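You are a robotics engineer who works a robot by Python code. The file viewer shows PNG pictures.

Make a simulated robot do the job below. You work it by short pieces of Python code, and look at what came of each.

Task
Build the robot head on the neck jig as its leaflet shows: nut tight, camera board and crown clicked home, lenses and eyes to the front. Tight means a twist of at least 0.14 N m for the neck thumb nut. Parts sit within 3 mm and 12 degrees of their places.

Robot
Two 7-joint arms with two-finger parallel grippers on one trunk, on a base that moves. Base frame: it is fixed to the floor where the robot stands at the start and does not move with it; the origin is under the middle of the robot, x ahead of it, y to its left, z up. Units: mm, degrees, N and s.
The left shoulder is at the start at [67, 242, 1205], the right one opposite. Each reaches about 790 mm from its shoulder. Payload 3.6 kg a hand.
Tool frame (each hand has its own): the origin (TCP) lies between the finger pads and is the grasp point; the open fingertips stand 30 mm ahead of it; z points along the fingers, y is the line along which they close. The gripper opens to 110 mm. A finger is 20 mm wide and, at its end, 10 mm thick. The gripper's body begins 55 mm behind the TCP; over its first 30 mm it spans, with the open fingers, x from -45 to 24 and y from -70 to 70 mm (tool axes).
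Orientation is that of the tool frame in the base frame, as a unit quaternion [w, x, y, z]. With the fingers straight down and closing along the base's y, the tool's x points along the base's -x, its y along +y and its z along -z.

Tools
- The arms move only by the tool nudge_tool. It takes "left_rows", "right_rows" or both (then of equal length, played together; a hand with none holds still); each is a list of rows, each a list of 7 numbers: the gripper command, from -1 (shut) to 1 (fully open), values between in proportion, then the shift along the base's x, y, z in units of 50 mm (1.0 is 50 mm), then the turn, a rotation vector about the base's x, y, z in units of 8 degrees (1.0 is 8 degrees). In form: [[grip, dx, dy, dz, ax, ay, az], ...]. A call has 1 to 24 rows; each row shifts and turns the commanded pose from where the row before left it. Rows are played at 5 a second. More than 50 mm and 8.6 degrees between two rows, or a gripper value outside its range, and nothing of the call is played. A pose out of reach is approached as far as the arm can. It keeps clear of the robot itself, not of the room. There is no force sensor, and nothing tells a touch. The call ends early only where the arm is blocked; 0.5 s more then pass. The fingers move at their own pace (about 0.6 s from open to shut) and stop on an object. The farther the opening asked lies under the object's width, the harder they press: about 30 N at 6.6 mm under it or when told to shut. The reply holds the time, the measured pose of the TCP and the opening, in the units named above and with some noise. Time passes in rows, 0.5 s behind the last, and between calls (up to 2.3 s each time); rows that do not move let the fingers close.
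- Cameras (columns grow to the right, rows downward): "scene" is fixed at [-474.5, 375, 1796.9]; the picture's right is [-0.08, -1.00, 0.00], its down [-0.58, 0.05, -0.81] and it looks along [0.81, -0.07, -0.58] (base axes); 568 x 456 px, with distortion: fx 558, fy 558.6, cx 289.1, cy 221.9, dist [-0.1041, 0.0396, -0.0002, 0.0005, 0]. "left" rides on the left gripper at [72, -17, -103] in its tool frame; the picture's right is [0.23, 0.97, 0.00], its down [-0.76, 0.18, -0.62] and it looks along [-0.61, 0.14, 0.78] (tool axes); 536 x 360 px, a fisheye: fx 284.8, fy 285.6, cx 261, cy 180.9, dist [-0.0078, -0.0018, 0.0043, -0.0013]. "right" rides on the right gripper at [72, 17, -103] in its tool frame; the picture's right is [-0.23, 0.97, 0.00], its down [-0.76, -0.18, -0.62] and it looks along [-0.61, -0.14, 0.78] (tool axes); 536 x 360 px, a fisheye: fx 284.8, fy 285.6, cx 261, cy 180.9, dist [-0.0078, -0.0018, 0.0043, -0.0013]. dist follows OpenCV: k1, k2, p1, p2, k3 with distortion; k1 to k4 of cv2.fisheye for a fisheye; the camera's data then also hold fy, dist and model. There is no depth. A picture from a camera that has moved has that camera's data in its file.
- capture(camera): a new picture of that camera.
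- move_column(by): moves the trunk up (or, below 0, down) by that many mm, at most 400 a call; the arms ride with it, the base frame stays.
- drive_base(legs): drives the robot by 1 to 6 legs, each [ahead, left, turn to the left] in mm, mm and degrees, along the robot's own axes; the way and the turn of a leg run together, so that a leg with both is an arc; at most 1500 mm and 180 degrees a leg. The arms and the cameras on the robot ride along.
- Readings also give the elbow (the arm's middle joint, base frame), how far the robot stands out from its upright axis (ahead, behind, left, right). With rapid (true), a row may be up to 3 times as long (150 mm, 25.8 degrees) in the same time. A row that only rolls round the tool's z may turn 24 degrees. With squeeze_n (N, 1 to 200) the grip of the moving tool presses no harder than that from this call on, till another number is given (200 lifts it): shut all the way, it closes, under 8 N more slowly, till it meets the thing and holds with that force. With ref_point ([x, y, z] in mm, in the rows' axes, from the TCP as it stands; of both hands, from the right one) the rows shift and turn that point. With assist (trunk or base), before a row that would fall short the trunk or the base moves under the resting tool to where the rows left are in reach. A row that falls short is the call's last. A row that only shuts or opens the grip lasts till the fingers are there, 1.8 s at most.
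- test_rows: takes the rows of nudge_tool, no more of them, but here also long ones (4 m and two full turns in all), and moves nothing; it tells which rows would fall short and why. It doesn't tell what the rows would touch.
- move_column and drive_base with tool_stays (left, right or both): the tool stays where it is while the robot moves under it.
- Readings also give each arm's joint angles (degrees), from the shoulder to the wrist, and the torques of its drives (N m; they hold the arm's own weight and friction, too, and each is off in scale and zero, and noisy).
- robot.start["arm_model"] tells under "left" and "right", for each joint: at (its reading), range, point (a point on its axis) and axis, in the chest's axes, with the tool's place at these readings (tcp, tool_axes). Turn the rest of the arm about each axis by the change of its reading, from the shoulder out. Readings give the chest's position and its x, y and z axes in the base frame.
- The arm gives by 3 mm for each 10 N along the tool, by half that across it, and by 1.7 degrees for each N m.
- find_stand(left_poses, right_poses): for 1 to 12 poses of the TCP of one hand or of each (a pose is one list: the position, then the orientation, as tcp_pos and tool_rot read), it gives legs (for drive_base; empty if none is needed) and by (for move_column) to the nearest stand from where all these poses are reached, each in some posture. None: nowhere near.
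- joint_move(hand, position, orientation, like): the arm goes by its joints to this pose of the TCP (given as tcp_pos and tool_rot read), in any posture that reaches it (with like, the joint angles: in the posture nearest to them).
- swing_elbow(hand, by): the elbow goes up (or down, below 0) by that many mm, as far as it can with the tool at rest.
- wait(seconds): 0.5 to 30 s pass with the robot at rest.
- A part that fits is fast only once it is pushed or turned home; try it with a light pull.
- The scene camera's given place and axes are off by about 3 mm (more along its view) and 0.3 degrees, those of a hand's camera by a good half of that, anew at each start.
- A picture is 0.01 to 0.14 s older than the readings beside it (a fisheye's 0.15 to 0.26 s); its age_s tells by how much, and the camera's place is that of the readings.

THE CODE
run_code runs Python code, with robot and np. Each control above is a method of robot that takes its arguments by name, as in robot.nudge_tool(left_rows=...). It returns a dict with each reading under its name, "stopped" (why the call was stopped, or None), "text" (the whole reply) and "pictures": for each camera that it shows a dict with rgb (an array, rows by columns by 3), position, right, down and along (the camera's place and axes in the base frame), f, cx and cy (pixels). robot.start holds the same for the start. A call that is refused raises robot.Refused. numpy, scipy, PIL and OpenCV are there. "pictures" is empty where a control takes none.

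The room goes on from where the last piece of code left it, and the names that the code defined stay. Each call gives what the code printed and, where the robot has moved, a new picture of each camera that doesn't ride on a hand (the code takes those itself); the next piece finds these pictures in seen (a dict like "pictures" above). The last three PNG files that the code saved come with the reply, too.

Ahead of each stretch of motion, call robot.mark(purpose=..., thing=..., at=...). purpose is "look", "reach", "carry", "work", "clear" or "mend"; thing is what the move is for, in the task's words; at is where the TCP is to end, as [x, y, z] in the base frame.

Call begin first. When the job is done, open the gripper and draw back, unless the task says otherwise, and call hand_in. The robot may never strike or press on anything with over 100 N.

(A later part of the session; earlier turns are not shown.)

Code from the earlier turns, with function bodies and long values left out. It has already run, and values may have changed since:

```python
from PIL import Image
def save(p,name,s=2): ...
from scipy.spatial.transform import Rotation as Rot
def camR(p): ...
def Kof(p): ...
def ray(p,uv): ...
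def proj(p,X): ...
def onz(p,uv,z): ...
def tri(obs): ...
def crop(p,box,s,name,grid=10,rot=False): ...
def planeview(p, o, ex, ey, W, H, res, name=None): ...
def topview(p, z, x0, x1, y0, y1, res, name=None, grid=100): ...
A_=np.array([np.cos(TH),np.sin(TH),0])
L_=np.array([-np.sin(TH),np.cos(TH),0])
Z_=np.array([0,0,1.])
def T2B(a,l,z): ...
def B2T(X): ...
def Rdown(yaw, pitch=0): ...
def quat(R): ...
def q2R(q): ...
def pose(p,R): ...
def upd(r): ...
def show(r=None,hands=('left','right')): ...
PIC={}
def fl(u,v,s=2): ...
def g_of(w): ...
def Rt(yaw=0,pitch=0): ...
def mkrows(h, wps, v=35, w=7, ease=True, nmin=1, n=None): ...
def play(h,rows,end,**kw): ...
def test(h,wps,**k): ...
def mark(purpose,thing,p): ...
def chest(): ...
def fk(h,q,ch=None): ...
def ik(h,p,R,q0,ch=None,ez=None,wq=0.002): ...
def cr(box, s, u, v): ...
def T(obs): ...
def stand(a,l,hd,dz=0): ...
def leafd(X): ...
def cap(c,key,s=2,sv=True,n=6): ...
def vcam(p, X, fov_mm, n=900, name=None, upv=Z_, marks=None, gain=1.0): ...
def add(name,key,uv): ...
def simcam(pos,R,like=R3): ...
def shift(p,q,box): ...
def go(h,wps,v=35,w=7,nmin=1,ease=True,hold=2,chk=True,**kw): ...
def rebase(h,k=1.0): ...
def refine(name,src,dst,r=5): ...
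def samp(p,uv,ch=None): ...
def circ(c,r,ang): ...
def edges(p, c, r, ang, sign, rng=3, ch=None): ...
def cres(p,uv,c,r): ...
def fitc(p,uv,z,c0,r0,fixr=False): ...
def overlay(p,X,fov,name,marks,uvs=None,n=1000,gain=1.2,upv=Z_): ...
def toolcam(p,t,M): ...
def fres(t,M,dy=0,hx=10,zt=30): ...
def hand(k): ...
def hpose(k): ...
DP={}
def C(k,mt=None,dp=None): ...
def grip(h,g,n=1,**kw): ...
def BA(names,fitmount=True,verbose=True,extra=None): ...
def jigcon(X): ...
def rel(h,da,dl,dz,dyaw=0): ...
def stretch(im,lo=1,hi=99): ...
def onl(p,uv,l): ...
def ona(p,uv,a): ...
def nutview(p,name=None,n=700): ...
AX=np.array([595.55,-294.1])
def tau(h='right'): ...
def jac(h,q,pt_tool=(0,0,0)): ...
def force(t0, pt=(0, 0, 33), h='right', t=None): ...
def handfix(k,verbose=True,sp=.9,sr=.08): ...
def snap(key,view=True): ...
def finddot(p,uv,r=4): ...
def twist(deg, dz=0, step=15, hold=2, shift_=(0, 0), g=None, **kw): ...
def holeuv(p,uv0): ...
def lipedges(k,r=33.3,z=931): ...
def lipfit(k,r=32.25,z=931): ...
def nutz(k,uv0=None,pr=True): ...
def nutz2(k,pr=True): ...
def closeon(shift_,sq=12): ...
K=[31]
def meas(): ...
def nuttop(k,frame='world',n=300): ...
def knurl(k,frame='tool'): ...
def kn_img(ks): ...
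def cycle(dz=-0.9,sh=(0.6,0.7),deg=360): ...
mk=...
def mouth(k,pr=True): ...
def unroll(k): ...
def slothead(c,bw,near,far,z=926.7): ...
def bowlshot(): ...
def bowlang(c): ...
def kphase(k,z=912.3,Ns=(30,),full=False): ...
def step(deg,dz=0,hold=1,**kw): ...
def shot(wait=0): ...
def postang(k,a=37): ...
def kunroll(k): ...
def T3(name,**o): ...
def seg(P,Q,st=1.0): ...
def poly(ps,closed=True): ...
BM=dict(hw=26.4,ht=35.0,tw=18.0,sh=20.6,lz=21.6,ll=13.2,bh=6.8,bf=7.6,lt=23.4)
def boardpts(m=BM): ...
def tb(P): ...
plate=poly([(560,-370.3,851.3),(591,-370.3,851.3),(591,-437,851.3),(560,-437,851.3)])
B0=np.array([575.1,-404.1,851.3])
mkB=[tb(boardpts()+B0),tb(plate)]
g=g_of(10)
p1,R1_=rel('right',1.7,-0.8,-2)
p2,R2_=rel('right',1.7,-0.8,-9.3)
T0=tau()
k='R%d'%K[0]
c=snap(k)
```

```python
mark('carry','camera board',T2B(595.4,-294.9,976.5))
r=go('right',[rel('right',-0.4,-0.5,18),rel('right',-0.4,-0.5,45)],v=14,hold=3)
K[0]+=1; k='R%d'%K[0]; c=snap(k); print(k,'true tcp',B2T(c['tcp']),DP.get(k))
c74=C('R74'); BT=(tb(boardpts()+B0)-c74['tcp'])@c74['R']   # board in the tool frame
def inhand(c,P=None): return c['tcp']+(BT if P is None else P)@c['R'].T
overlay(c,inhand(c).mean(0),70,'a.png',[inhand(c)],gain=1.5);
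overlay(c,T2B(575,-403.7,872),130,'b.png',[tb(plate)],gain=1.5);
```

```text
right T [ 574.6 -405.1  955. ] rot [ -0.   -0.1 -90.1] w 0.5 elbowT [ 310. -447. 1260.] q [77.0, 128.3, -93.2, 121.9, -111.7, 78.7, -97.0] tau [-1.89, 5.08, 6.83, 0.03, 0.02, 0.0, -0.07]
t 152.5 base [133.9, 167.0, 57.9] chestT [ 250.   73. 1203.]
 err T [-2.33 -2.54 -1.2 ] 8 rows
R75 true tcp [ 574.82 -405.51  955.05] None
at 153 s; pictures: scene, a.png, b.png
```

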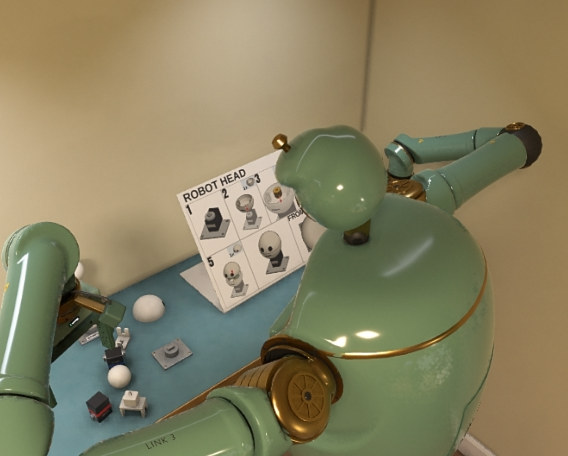

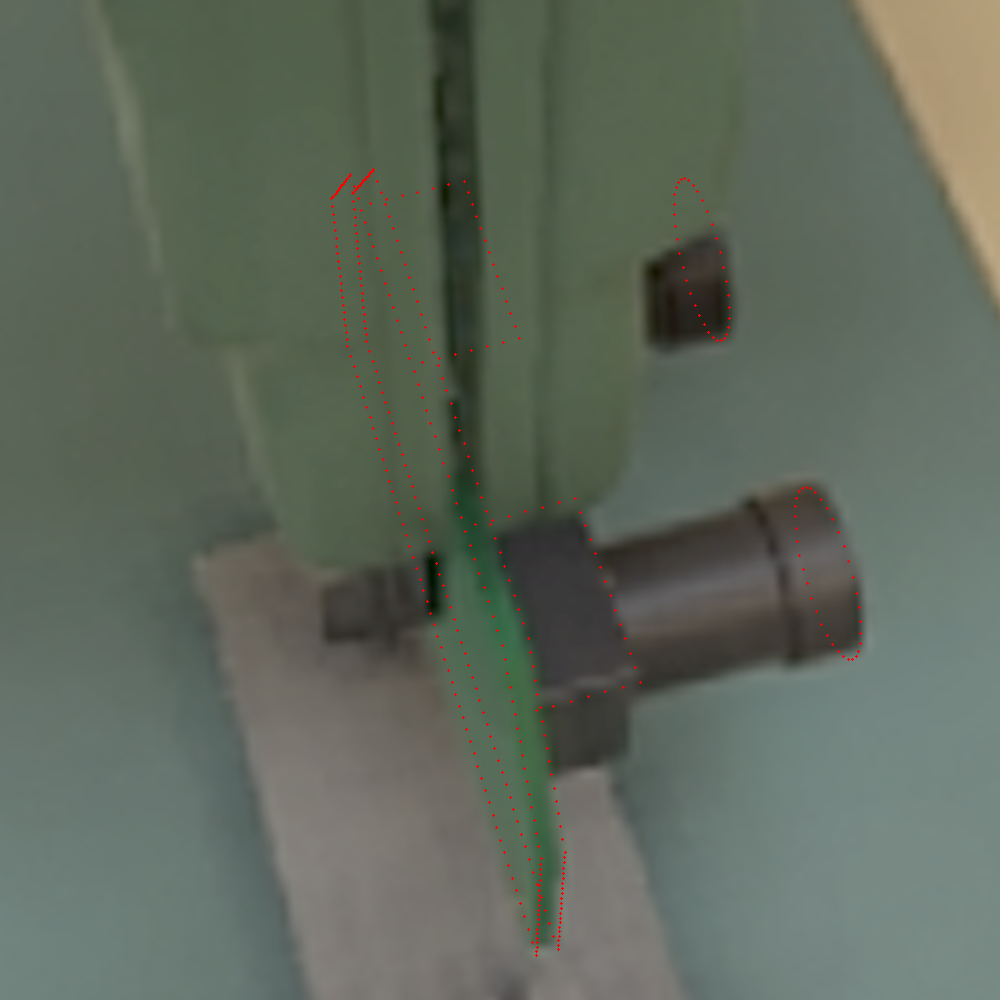

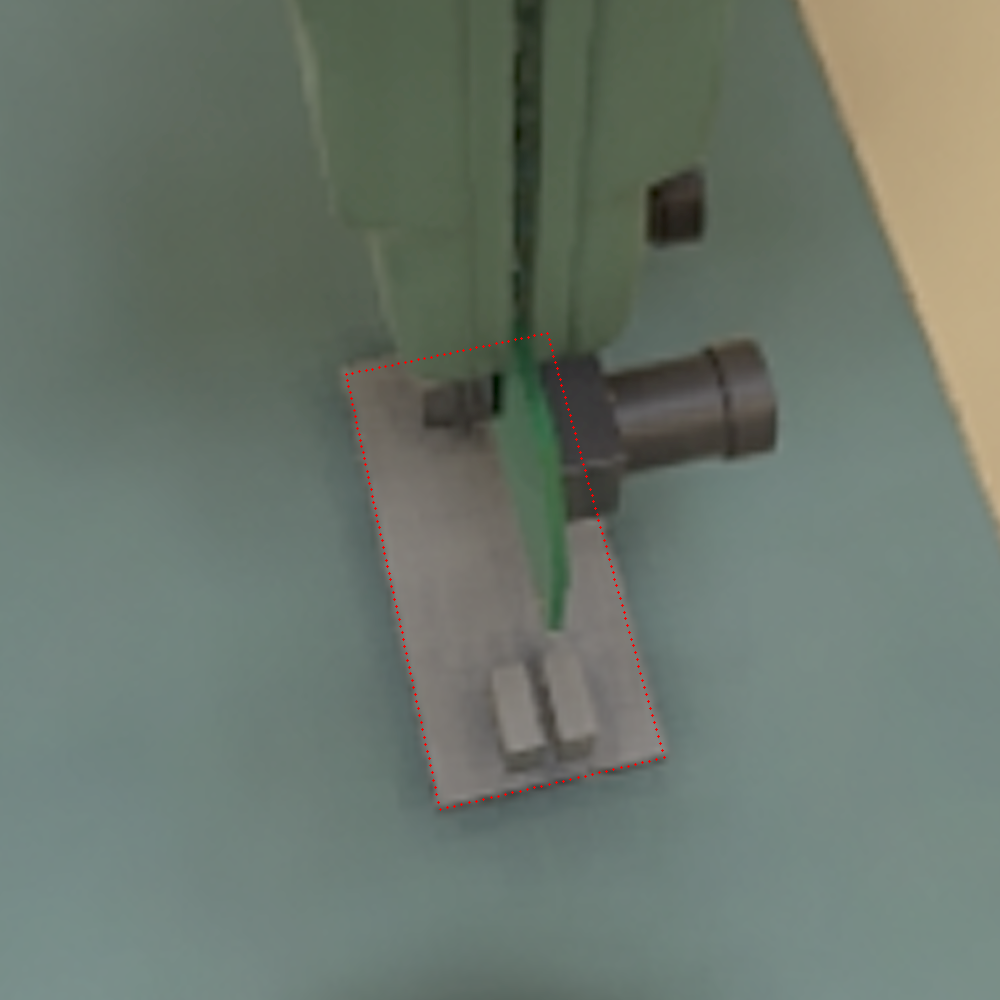

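```python
r=go('right',[(T2B(580,-390,992),Rt(269.8)),(T2B(585,-362,1006),Rt(269.6)),(T2B(595,-300,1006),Rt(269.3)),(T2B(596.8,-292.6,1001),Rt(269.3)),(T2B(596.8,-292.6,994),Rt(269.3))],v=20,hold=4)
K[0]+=1; k='R%d'%K[0]; c=snap(k); print(k,'true tcp',B2T(c['tcp']),DP.get(k))
def slotpts(ang=-0.8,da=0.0):
    out=[]
    for s in (-1,1):
        for x0,x1 in ((-4.1,-1.15),(1.15,4.1)):
            out.append(poly([(x0,s*24.3,926.7),(x1,s*24.3,926.7),(x1,s*32,926.7),(x0,s*32,926.7)]))
    P=np.vstack(out); Rz=Rot.from_euler('z',ang,degrees=True).as_matrix(); P=P@Rz.T+[AX[0]+da,AX[1],0]; return tb(P)
overlay(c,T2B(*AX,935),90,'a.png',[inhand(c),slotpts(),mk[0] if False else tb(np.c_[AX[0]+32.15*np.cos(np.radians(np.arange(0,360,3))),AX[1]+32.15*np.sin(np.radians(np.arange(0,360,3))),931+np.zeros(120)])],gain=1.4);
im=Image.fromarray(PIC[k]['rgb'][::-1,::-1]); im.resize((1072,720),Image.LANCZOS).save('b.png')
```

```text
right T [ 595.7 -294.1  992.8] rot [ -0.1  -0.2 -90.6] w 0.5 elbowT [ 361. -451. 1255.] q [74.9, 118.9, -79.3, 136.1, -116.1, 90.2, -76.0] tau [1.11, 5.44, 6.43, -0.02, 0.06, -0.04, -0.09]
t 155.2 base [133.9, 167.0, 57.9] chestT [ 250.   73. 1202.]
 err T [-1.1  -1.53 -1.2 ] 13 rows
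R76 dp [-0.66  0.57 -0.19] [ 0.    0.01 -0.01] tcp [ 595.64 -293.68  992.67]
R76 true tcp [ 595.64 -293.68  992.67] [-0.88  0.08 -0.19  0.    0.01 -0.01]
at 155 s; pictures: scene, a.png, b.png
```

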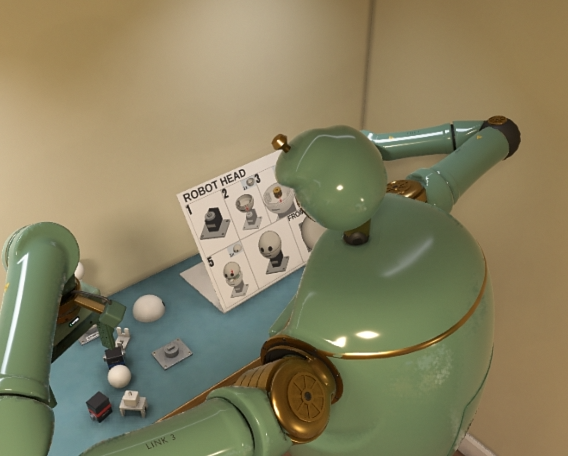

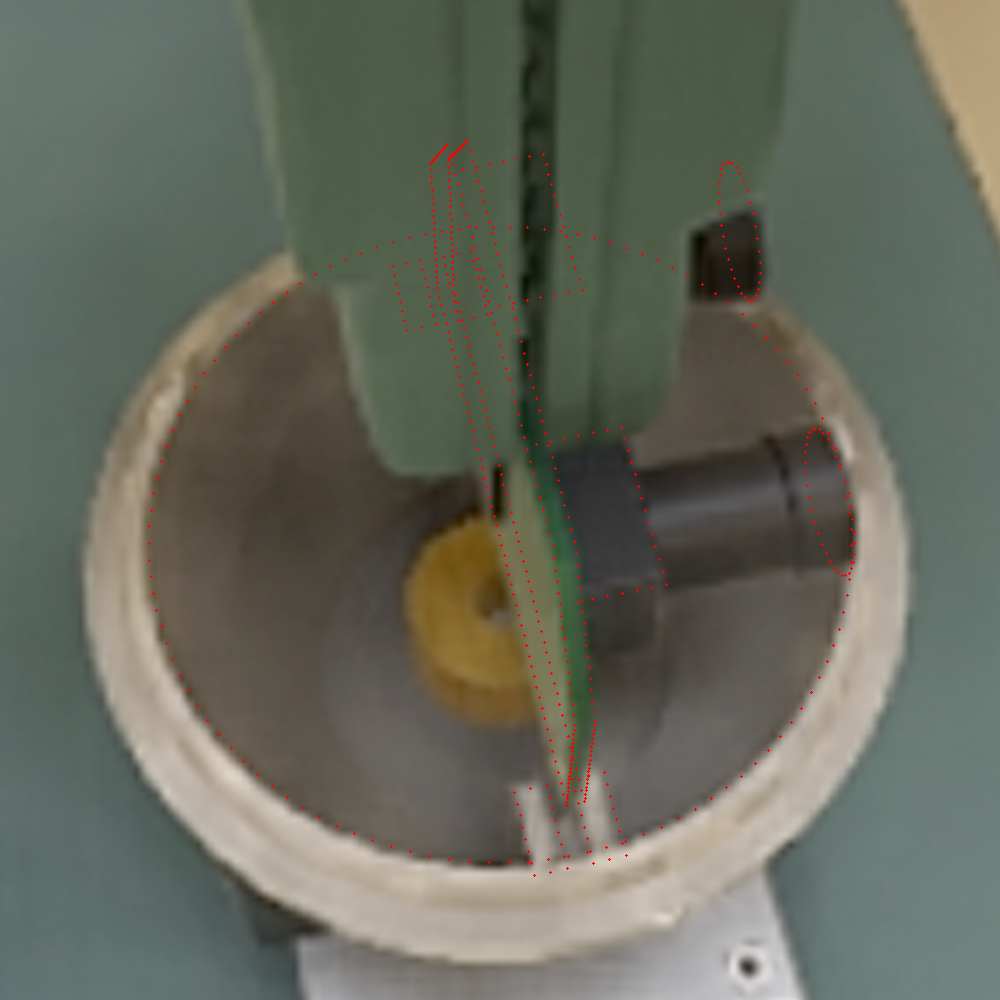

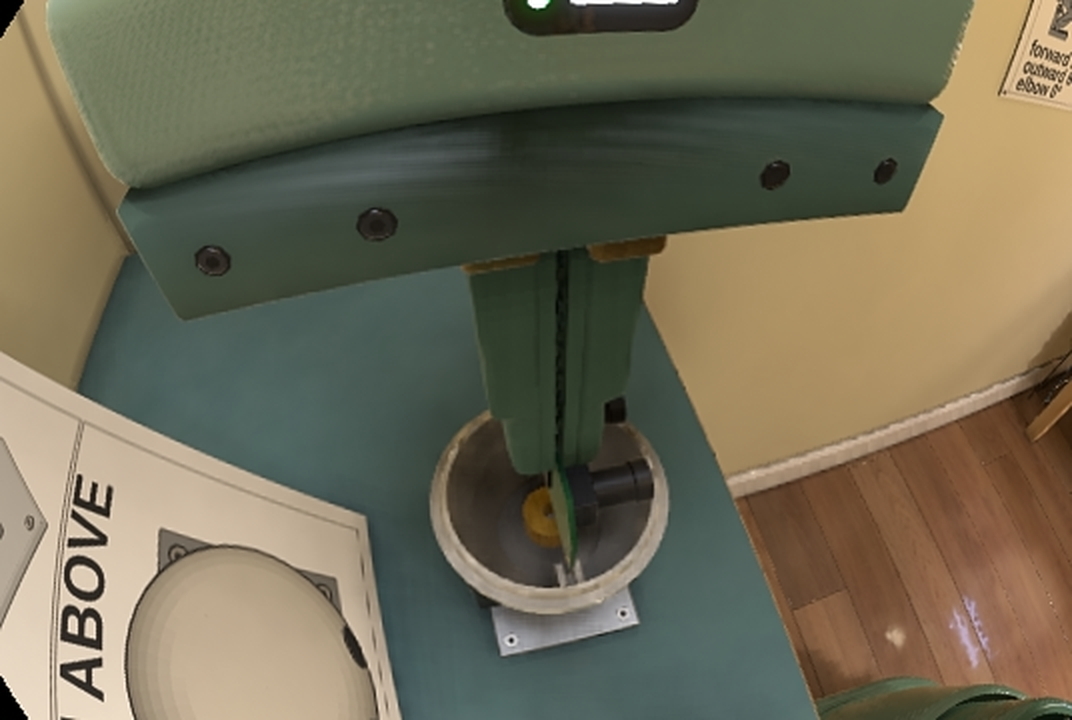

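```python
c=C('R76'); P=B2T(inhand(c,(tb(np.array([[0,26.7,0],[0,-26.7,0],[0,0,0],[0,0,35]])+B0)-c74['tcp'])@c74['R'])); print(P)
bkA,fwA,im=vcam(c,T2B(AX[0],AX[1]+27,929),24,1000,None,gain=1.0)
Image.fromarray(stretch(im) if True else im).save('a.png')
overlay(c,T2B(AX[0],AX[1]+27,929),24,'b.png',[inhand(c),slotpts()],gain=1.0);
c75=C('R75'); overlay(c75,inhand(c75,(tb(np.array([[0,26.7,4]])+B0)-c74['tcp'])@c74['R'])[0],24,'c.png',[inhand(c75)],gain=1.0);
```

```text
[[ 595.47 -266.39  930.82]
 [ 594.99 -319.78  931.03]
 [ 595.23 -293.08  930.93]
 [ 595.24 -292.95  965.93]]
at 155 s; pictures: a.png, b.png, c.png
```

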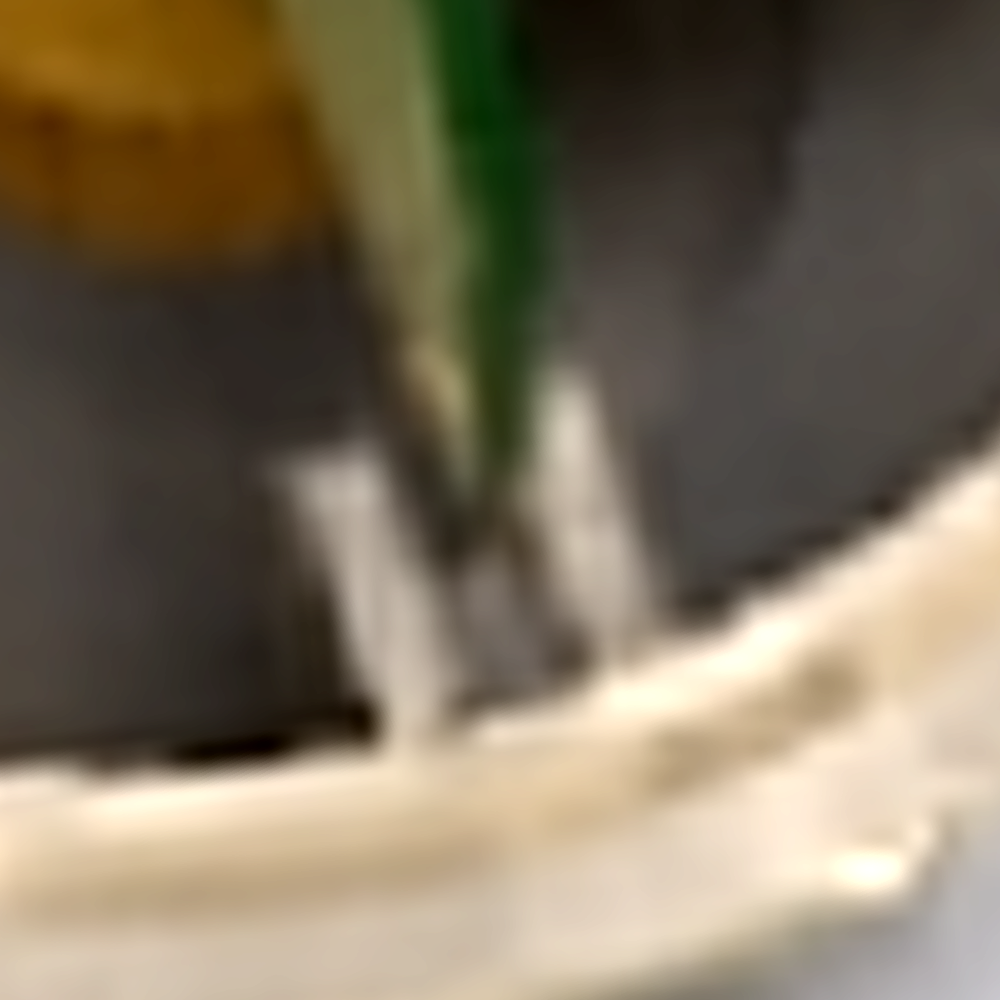

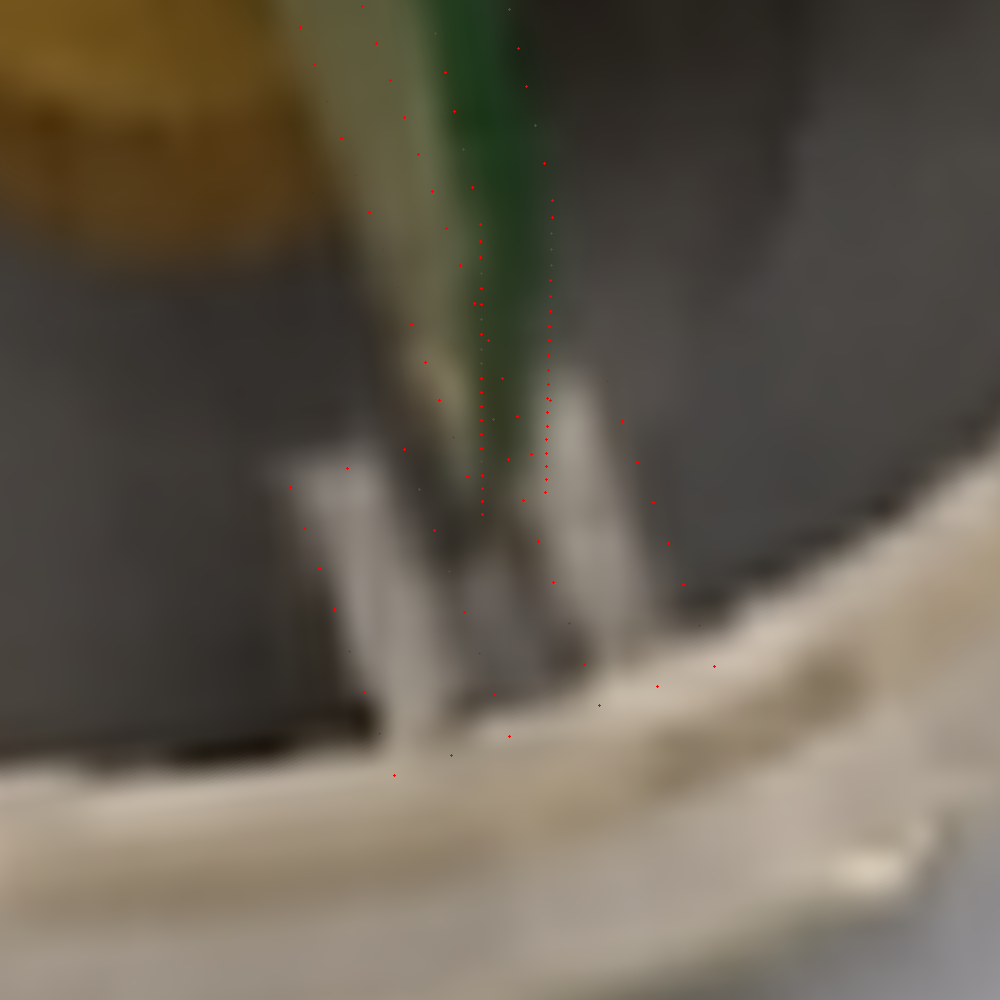

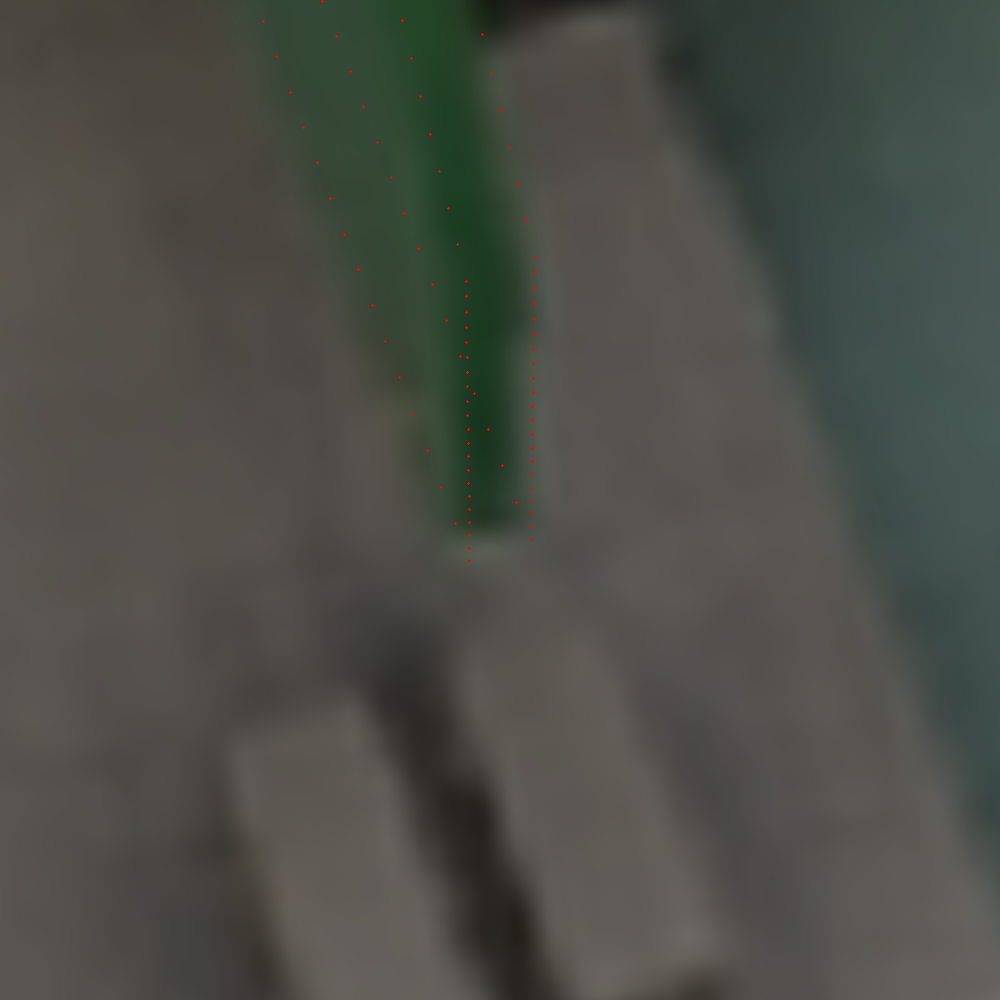

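```python
T0=tau()
mark('work','camera board',T2B(595.8,-294.6,976.5))
r=go('right',[rel('right',0.2,-0.9,-2.5),rel('right',0.2,-0.9,-6.5)],v=2.5,hold=3)
print(force(T0,(0,0,62)))
def look(fov=40,dl=20,z=929):
    K[0]+=1; k='R%d'%K[0]; c=snap(k); P=B2T(inhand(c,(tb(np.array([[0,26.7,0],[0,-26.7,0]])+B0)-c74['tcp'])@c74['R'])); print(k,'corners',P)
    overlay(c,T2B(AX[0],AX[1]+dl,z),fov,'a.png',[inhand(c),slotpts()],gain=1.2); return k
look()
```

```text
right T [ 594.6 -297.5  985.9] rot [ -0.   -0.1 -90.6] w 0.5 elbowT [ 363. -451. 1251.] q [74.7, 119.0, -80.5, 135.7, -116.3, 88.8, -75.9] tau [0.41, 5.81, 5.33, -0.38, -0.2, 0.17, -0.05]
t 156.7 base [133.9, 167.0, 57.9] chestT [ 250.   74. 1202.]
 err T [-2.4  -4.03 -1.6 ] 7 rows
(array([0.53, 1.83, 3.37]), array([0.24, 0.31, 1.1 ]), array([-0.16, -0.04,  0.08, -0.04,  0.  , -0.  , -0.04]))
R77 dp [ 0.84  0.85 -0.51] [ 0.02 -0.01 -0.01] tcp [ 595.67 -296.34  986.15]
R77 corners [[ 595.5  -268.89  924.36]
 [ 595.02 -322.29  924.44]]
at 157 s; pictures: scene, a.png
```

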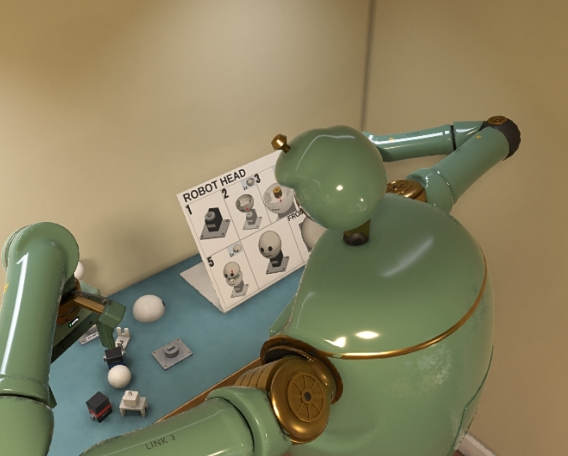

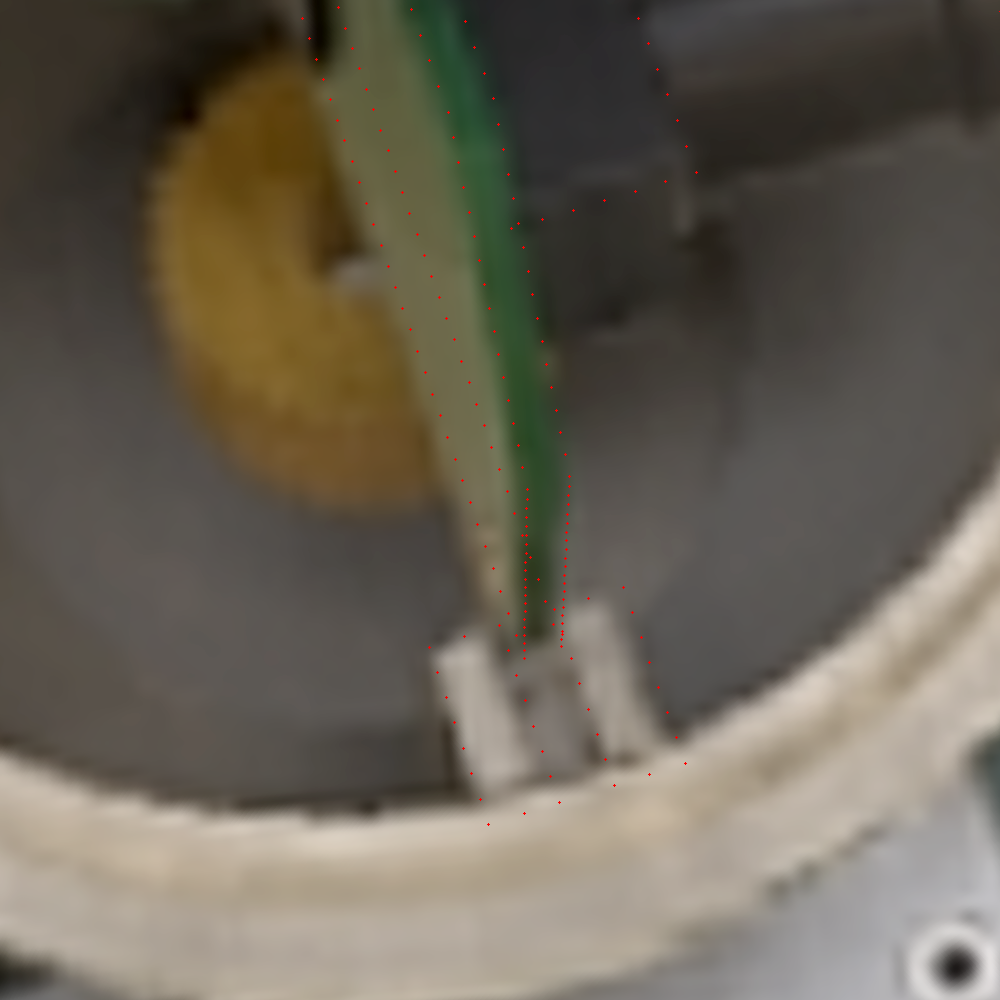

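```python
r=go('right',[rel('right',0.1,1.3,-0.5),rel('right',0.1,1.4,-3.5)],v=2,ease=False,hold=3)
print(force(T0,(0,0,62))); look()
```

```text
right T [ 595.  -296.3  983.9] rot [ -0.1  -0.2 -90.6] w 0.5 elbowT [ 367. -450. 1254.] q [74.5, 118.5, -81.1, 135.7, -116.8, 88.2, -75.0] tau [0.64, 4.9, 6.36, 0.35, 0.06, 0.02, -0.06]
t 158.0 base [133.9, 167.0, 57.8] chestT [ 250.   73. 1202.]
 err T [-2.12 -4.22 -0.1 ] 6 rows
(array([0.2 , 0.05, 0.92]), array([0.24, 0.31, 1.1 ]), array([ 0.27,  0.49, -0.21, -0.34,  0.02, -0.01, -0.03]))
R78 dp [ 1.05  1.08 -0.45] [ 0.03 -0.01 -0.01] tcp [ 595.92 -295.14  982.94]
R78 corners [[ 595.75 -267.79  921.11]
 [ 595.26 -321.19  921.28]]
at 158 s; pictures: scene, a.png
```

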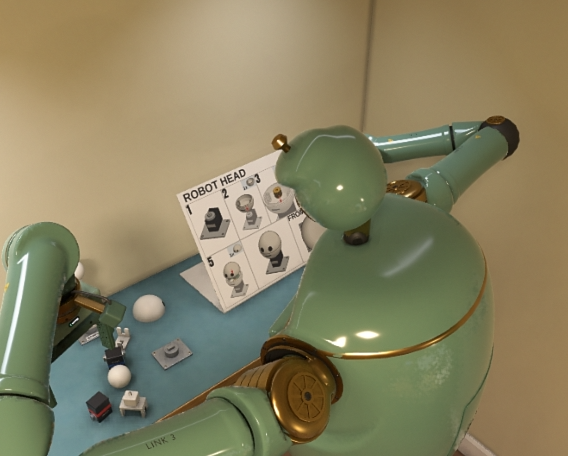

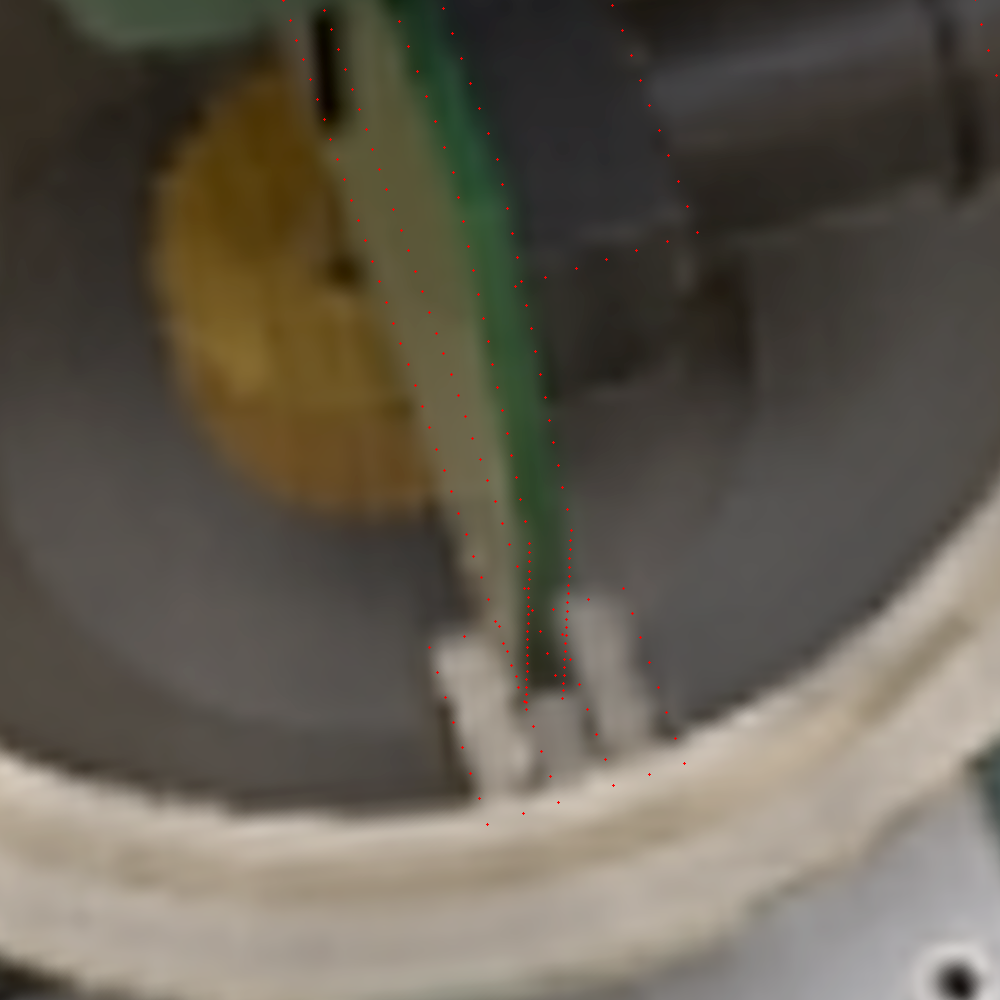

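```python
T0=(T0+tau())/2
r=go('right',[rel('right',0,0.2,-5.5)],v=2.5,ease=False,hold=3)
print(force(T0,(0,0,62))); look()
```

```text
right T [ 595.5 -294.6  977.3] rot [ -0.1  -0.2 -90.6] w 0.5 elbowT [ 365. -451. 1250.] q [74.3, 118.1, -82.2, 135.7, -117.3, 87.1, -74.2] tau [0.99, 4.66, 6.41, 0.84, 0.47, 0.15, -0.07]
t 159.3 base [133.9, 167.0, 57.8] chestT [ 250.   73. 1202.]
 err T [-1.62 -2.69 -1.2 ] 6 rows
(array([ 1.08, -1.36, -1.22]), array([0.24, 0.31, 1.1 ]), array([-0.06,  0.29, -0.02, -0.05,  0.01, -0.01, -0.01]))
R79 dp [0.47 0.34 0.04] [ 0.01 -0.    0.  ] tcp [ 596.01 -294.61  977.11]
R79 corners [[ 595.88 -267.3   915.26]
 [ 595.37 -320.69  915.45]]
at 159 s; pictures: scene, a.png
```

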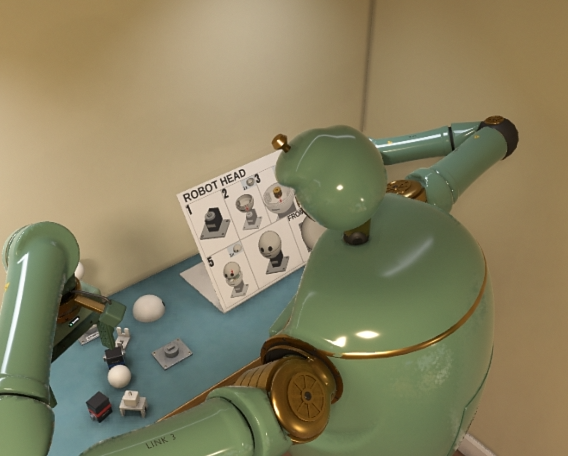

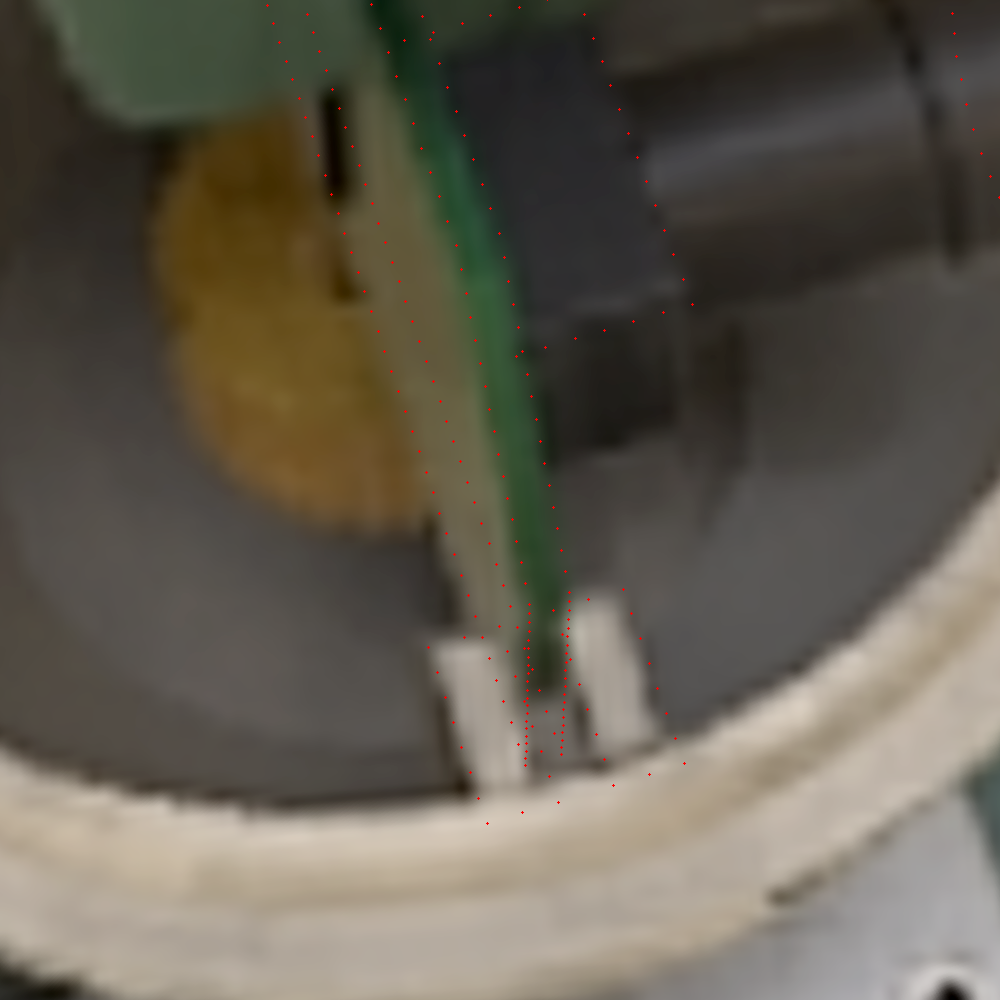

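```python
T0=tau()
r=go('right',[rel('right',0,0,-3)],v=1.5,ease=False,hold=3)
print(force(T0,(0,0,62))); look()
```

```text
right T [ 595.6 -294.7  977.3] rot [ -0.   -0.1 -90.6] w 0.5 elbowT [ 365. -451. 1250.] q [74.2, 118.0, -82.2, 135.5, -117.2, 87.0, -74.3] tau [-0.3, 3.99, 4.88, 0.86, 0.18, -0.14, -0.04]
t 160.4 base [133.9, 167.0, 57.8] chestT [ 250.   73. 1202.]
 err T [-1.53 -2.75  1.8 ] 5 rows
(array([-1.43,  0.31,  8.55]), array([0.24, 0.31, 1.1 ]), array([ 0.26, -0.15, -0.1 , -0.4 ,  0.01,  0.01, -0.03]))
R80 dp [0.53 0.22 0.09] [ 0.01 -0.    0.  ] tcp [ 596.13 -294.75  977.14]
R80 corners [[ 595.96 -267.37  915.32]
 [ 595.45 -320.77  915.46]]
at 160 s; pictures: scene, a.png
```

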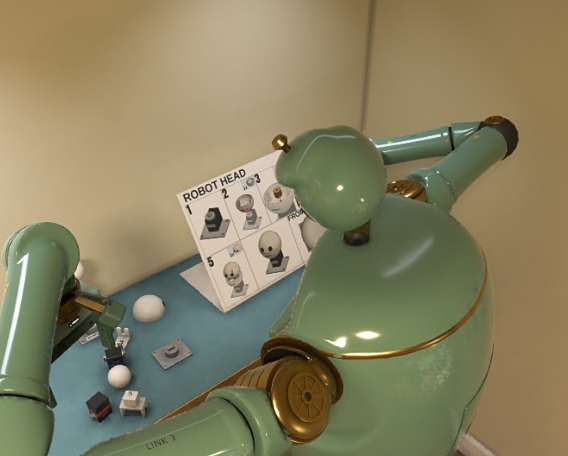

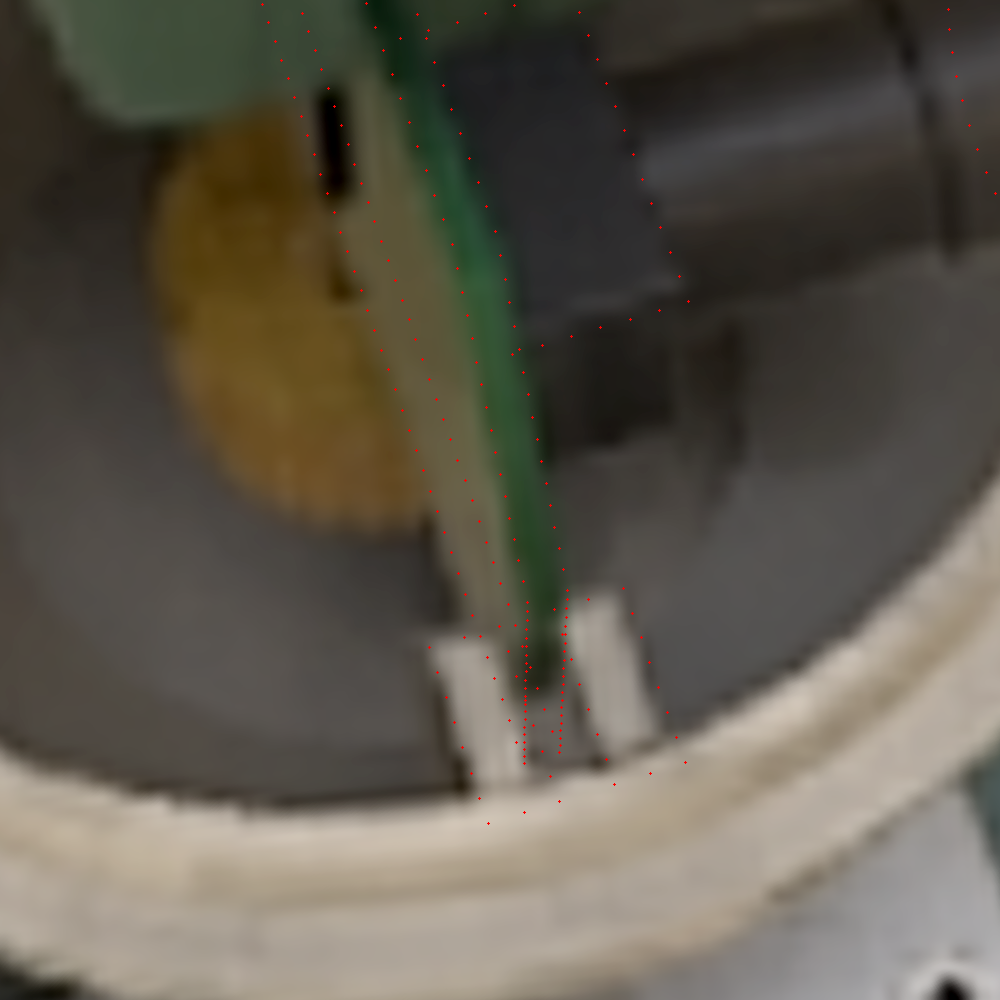

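```python
r=go('right',[rel('right',0,0,-3.5)],v=1.8,ease=False,hold=3)
print(force(T0,(0,0,62))); look()
```

```text
right T [ 595.5 -294.6  977.3] rot [  0.   -0.3 -90.6] w 0.5 elbowT [ 365. -451. 1250.] q [74.1, 117.9, -82.2, 135.4, -117.2, 86.8, -74.2] tau [-1.79, 2.67, 1.94, 0.89, 0.31, -0.3, -0.06]
t 161.5 base [133.9, 167.0, 57.8] chestT [ 250.   75. 1201.]
 err T [-1.62 -2.69  5.3 ] 5 rows
(array([-1.93, -0.71, 20.79]), array([0.24, 0.31, 1.1 ]), array([ 0.  , -0.34,  0.06, -0.22,  0.  ,  0.01, -0.01]))
R81 dp [0.42 0.27 0.11] [ 0.01 -0.   -0.  ] tcp [ 596.   -294.65  977.16]
R81 corners [[ 595.97 -267.32  915.33]
 [ 595.45 -320.71  915.5 ]]
at 162 s; pictures: scene, a.png
```

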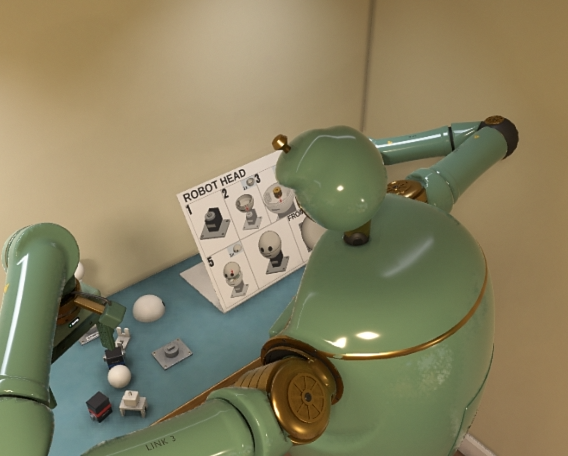

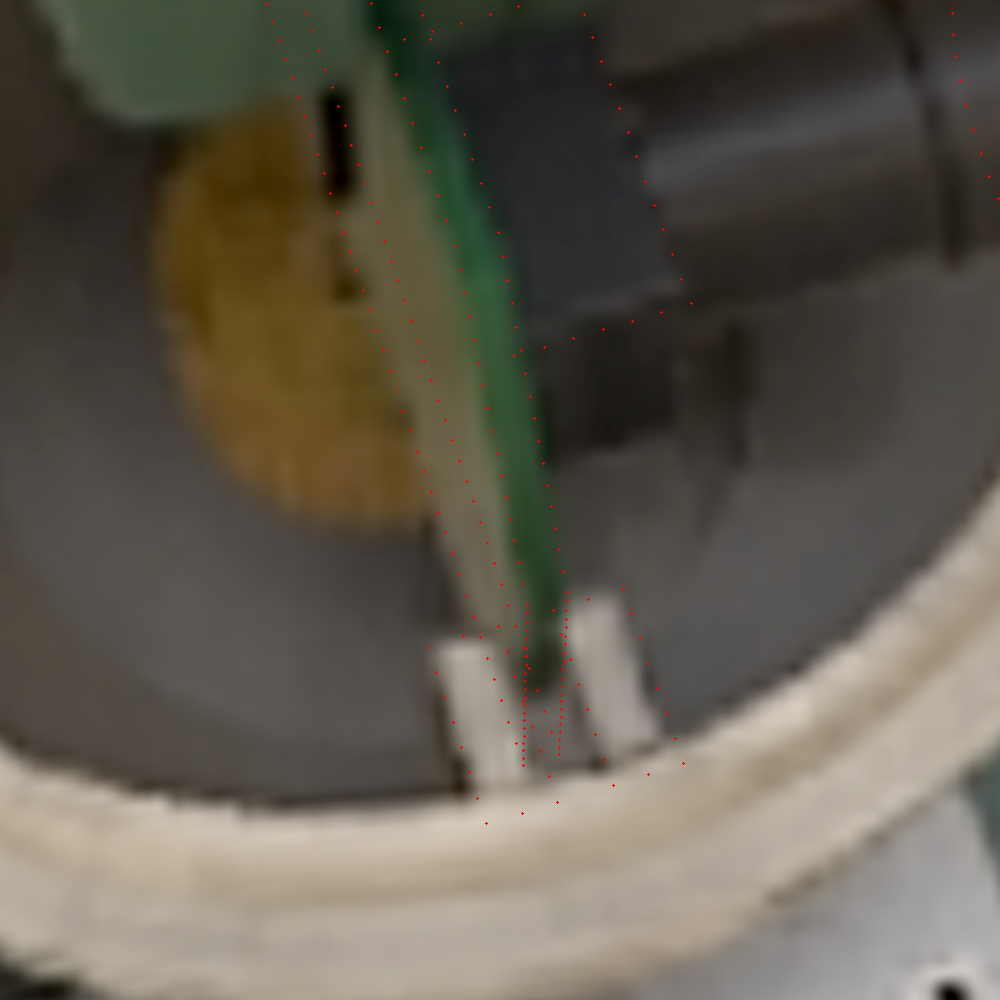

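```python
r=go('right',[rel('right',0,0,8.0)],v=3,ease=False,hold=3)
print(force(T0,(0,0,62))); look()
```

```text
right T [ 595.6 -294.7  977.4] rot [  0.    0.  -90.6] w 0.5 elbowT [ 365. -451. 1250.] q [73.9, 118.1, -81.9, 135.6, -117.0, 86.9, -74.3] tau [2.09, 5.22, 8.1, -0.13, -0.25, -0.2, -0.03]
t 162.8 base [133.9, 167.0, 57.9] chestT [ 252.   73. 1202.]
 err T [-1.45 -2.81 -2.6 ] 6 rows
(array([-2.24,  1.96, -4.26]), array([0.24, 0.31, 1.1 ]), array([-0.03,  0.25, -0.03, -0.08,  0.01, -0.01, -0.04]))
R82 dp [-0.02 -0.35  0.27] [-0. -0. -0.] tcp [ 596.26 -294.85  977.06]
R82 corners [[ 595.99 -267.4   915.28]
 [ 595.49 -320.8   915.36]]
at 163 s; pictures: scene, a.png
```

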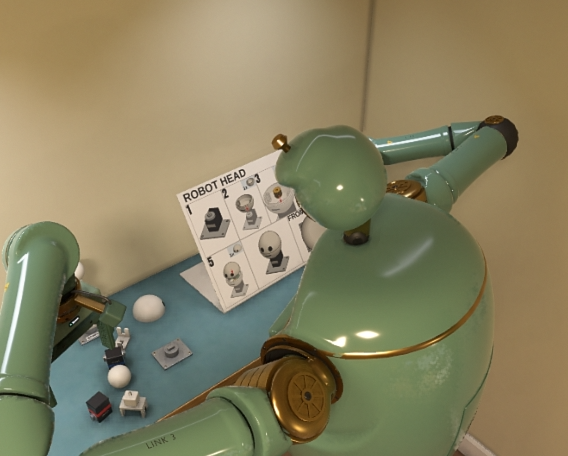

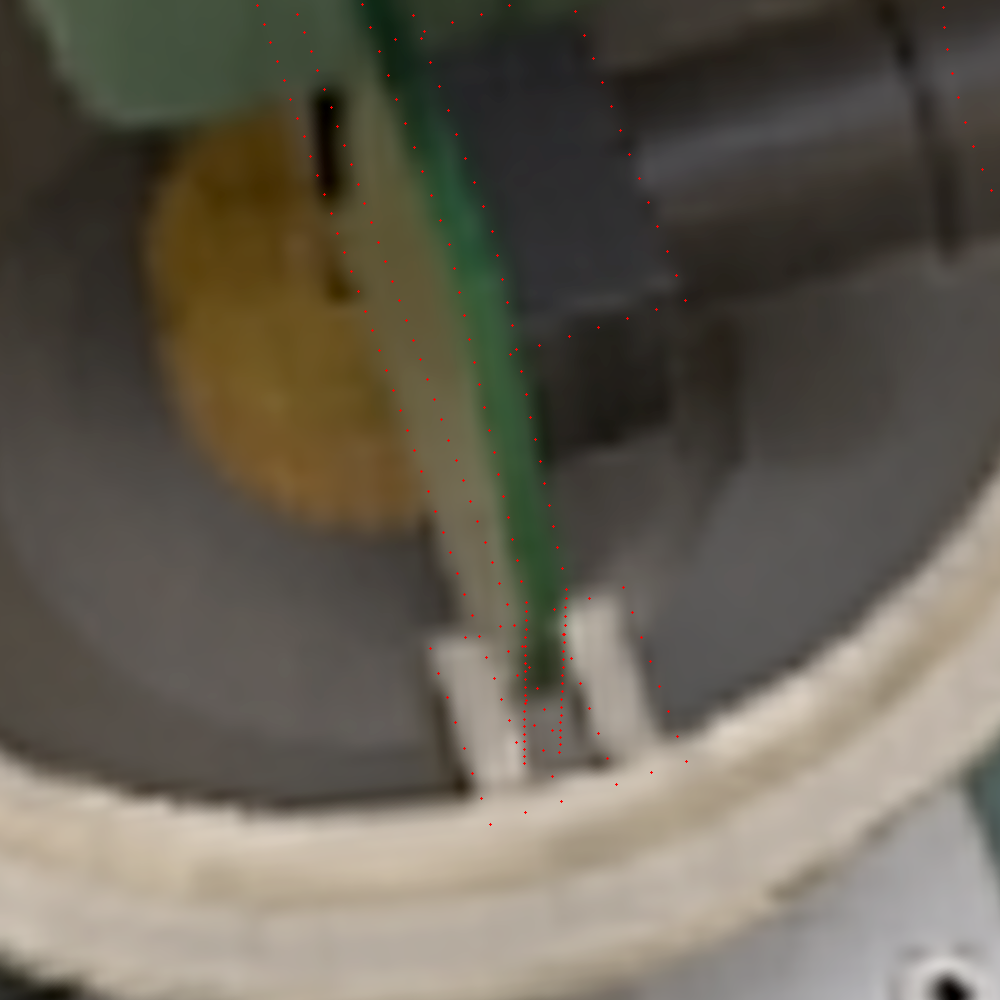

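```python
r=go('right',[rel('right',0,0,1.2)],v=3,ease=False,hold=3)
print(force(T0,(0,0,62))); look()
```

```text
right T [ 595.5 -294.6  980.2] rot [ -0.2  -0.1 -90.6] w 0.5 elbowT [ 366. -452. 1255.] q [73.9, 118.2, -81.3, 135.6, -116.9, 87.4, -74.5] tau [0.65, 4.61, 6.28, 0.24, -0.13, -0.2, -0.06]
t 163.9 base [133.9, 167.0, 57.9] chestT [ 251.   73. 1203.]
 err T [-1.62 -2.69 -1.  ] 4 rows
(array([-2.05,  1.47,  3.35]), array([0.24, 0.31, 1.1 ]), array([ 0.18,  0.01, -0.09, -0.25,  0.01,  0.  , -0.01]))
R83 dp [ 0.29 -0.11 -0.17] [ 0.   -0.01 -0.01] tcp [ 596.43 -294.83  980.04]
R83 corners [[ 596.17 -267.47  918.21]
 [ 595.65 -320.87  918.36]]
at 164 s; pictures: scene, a.png
```

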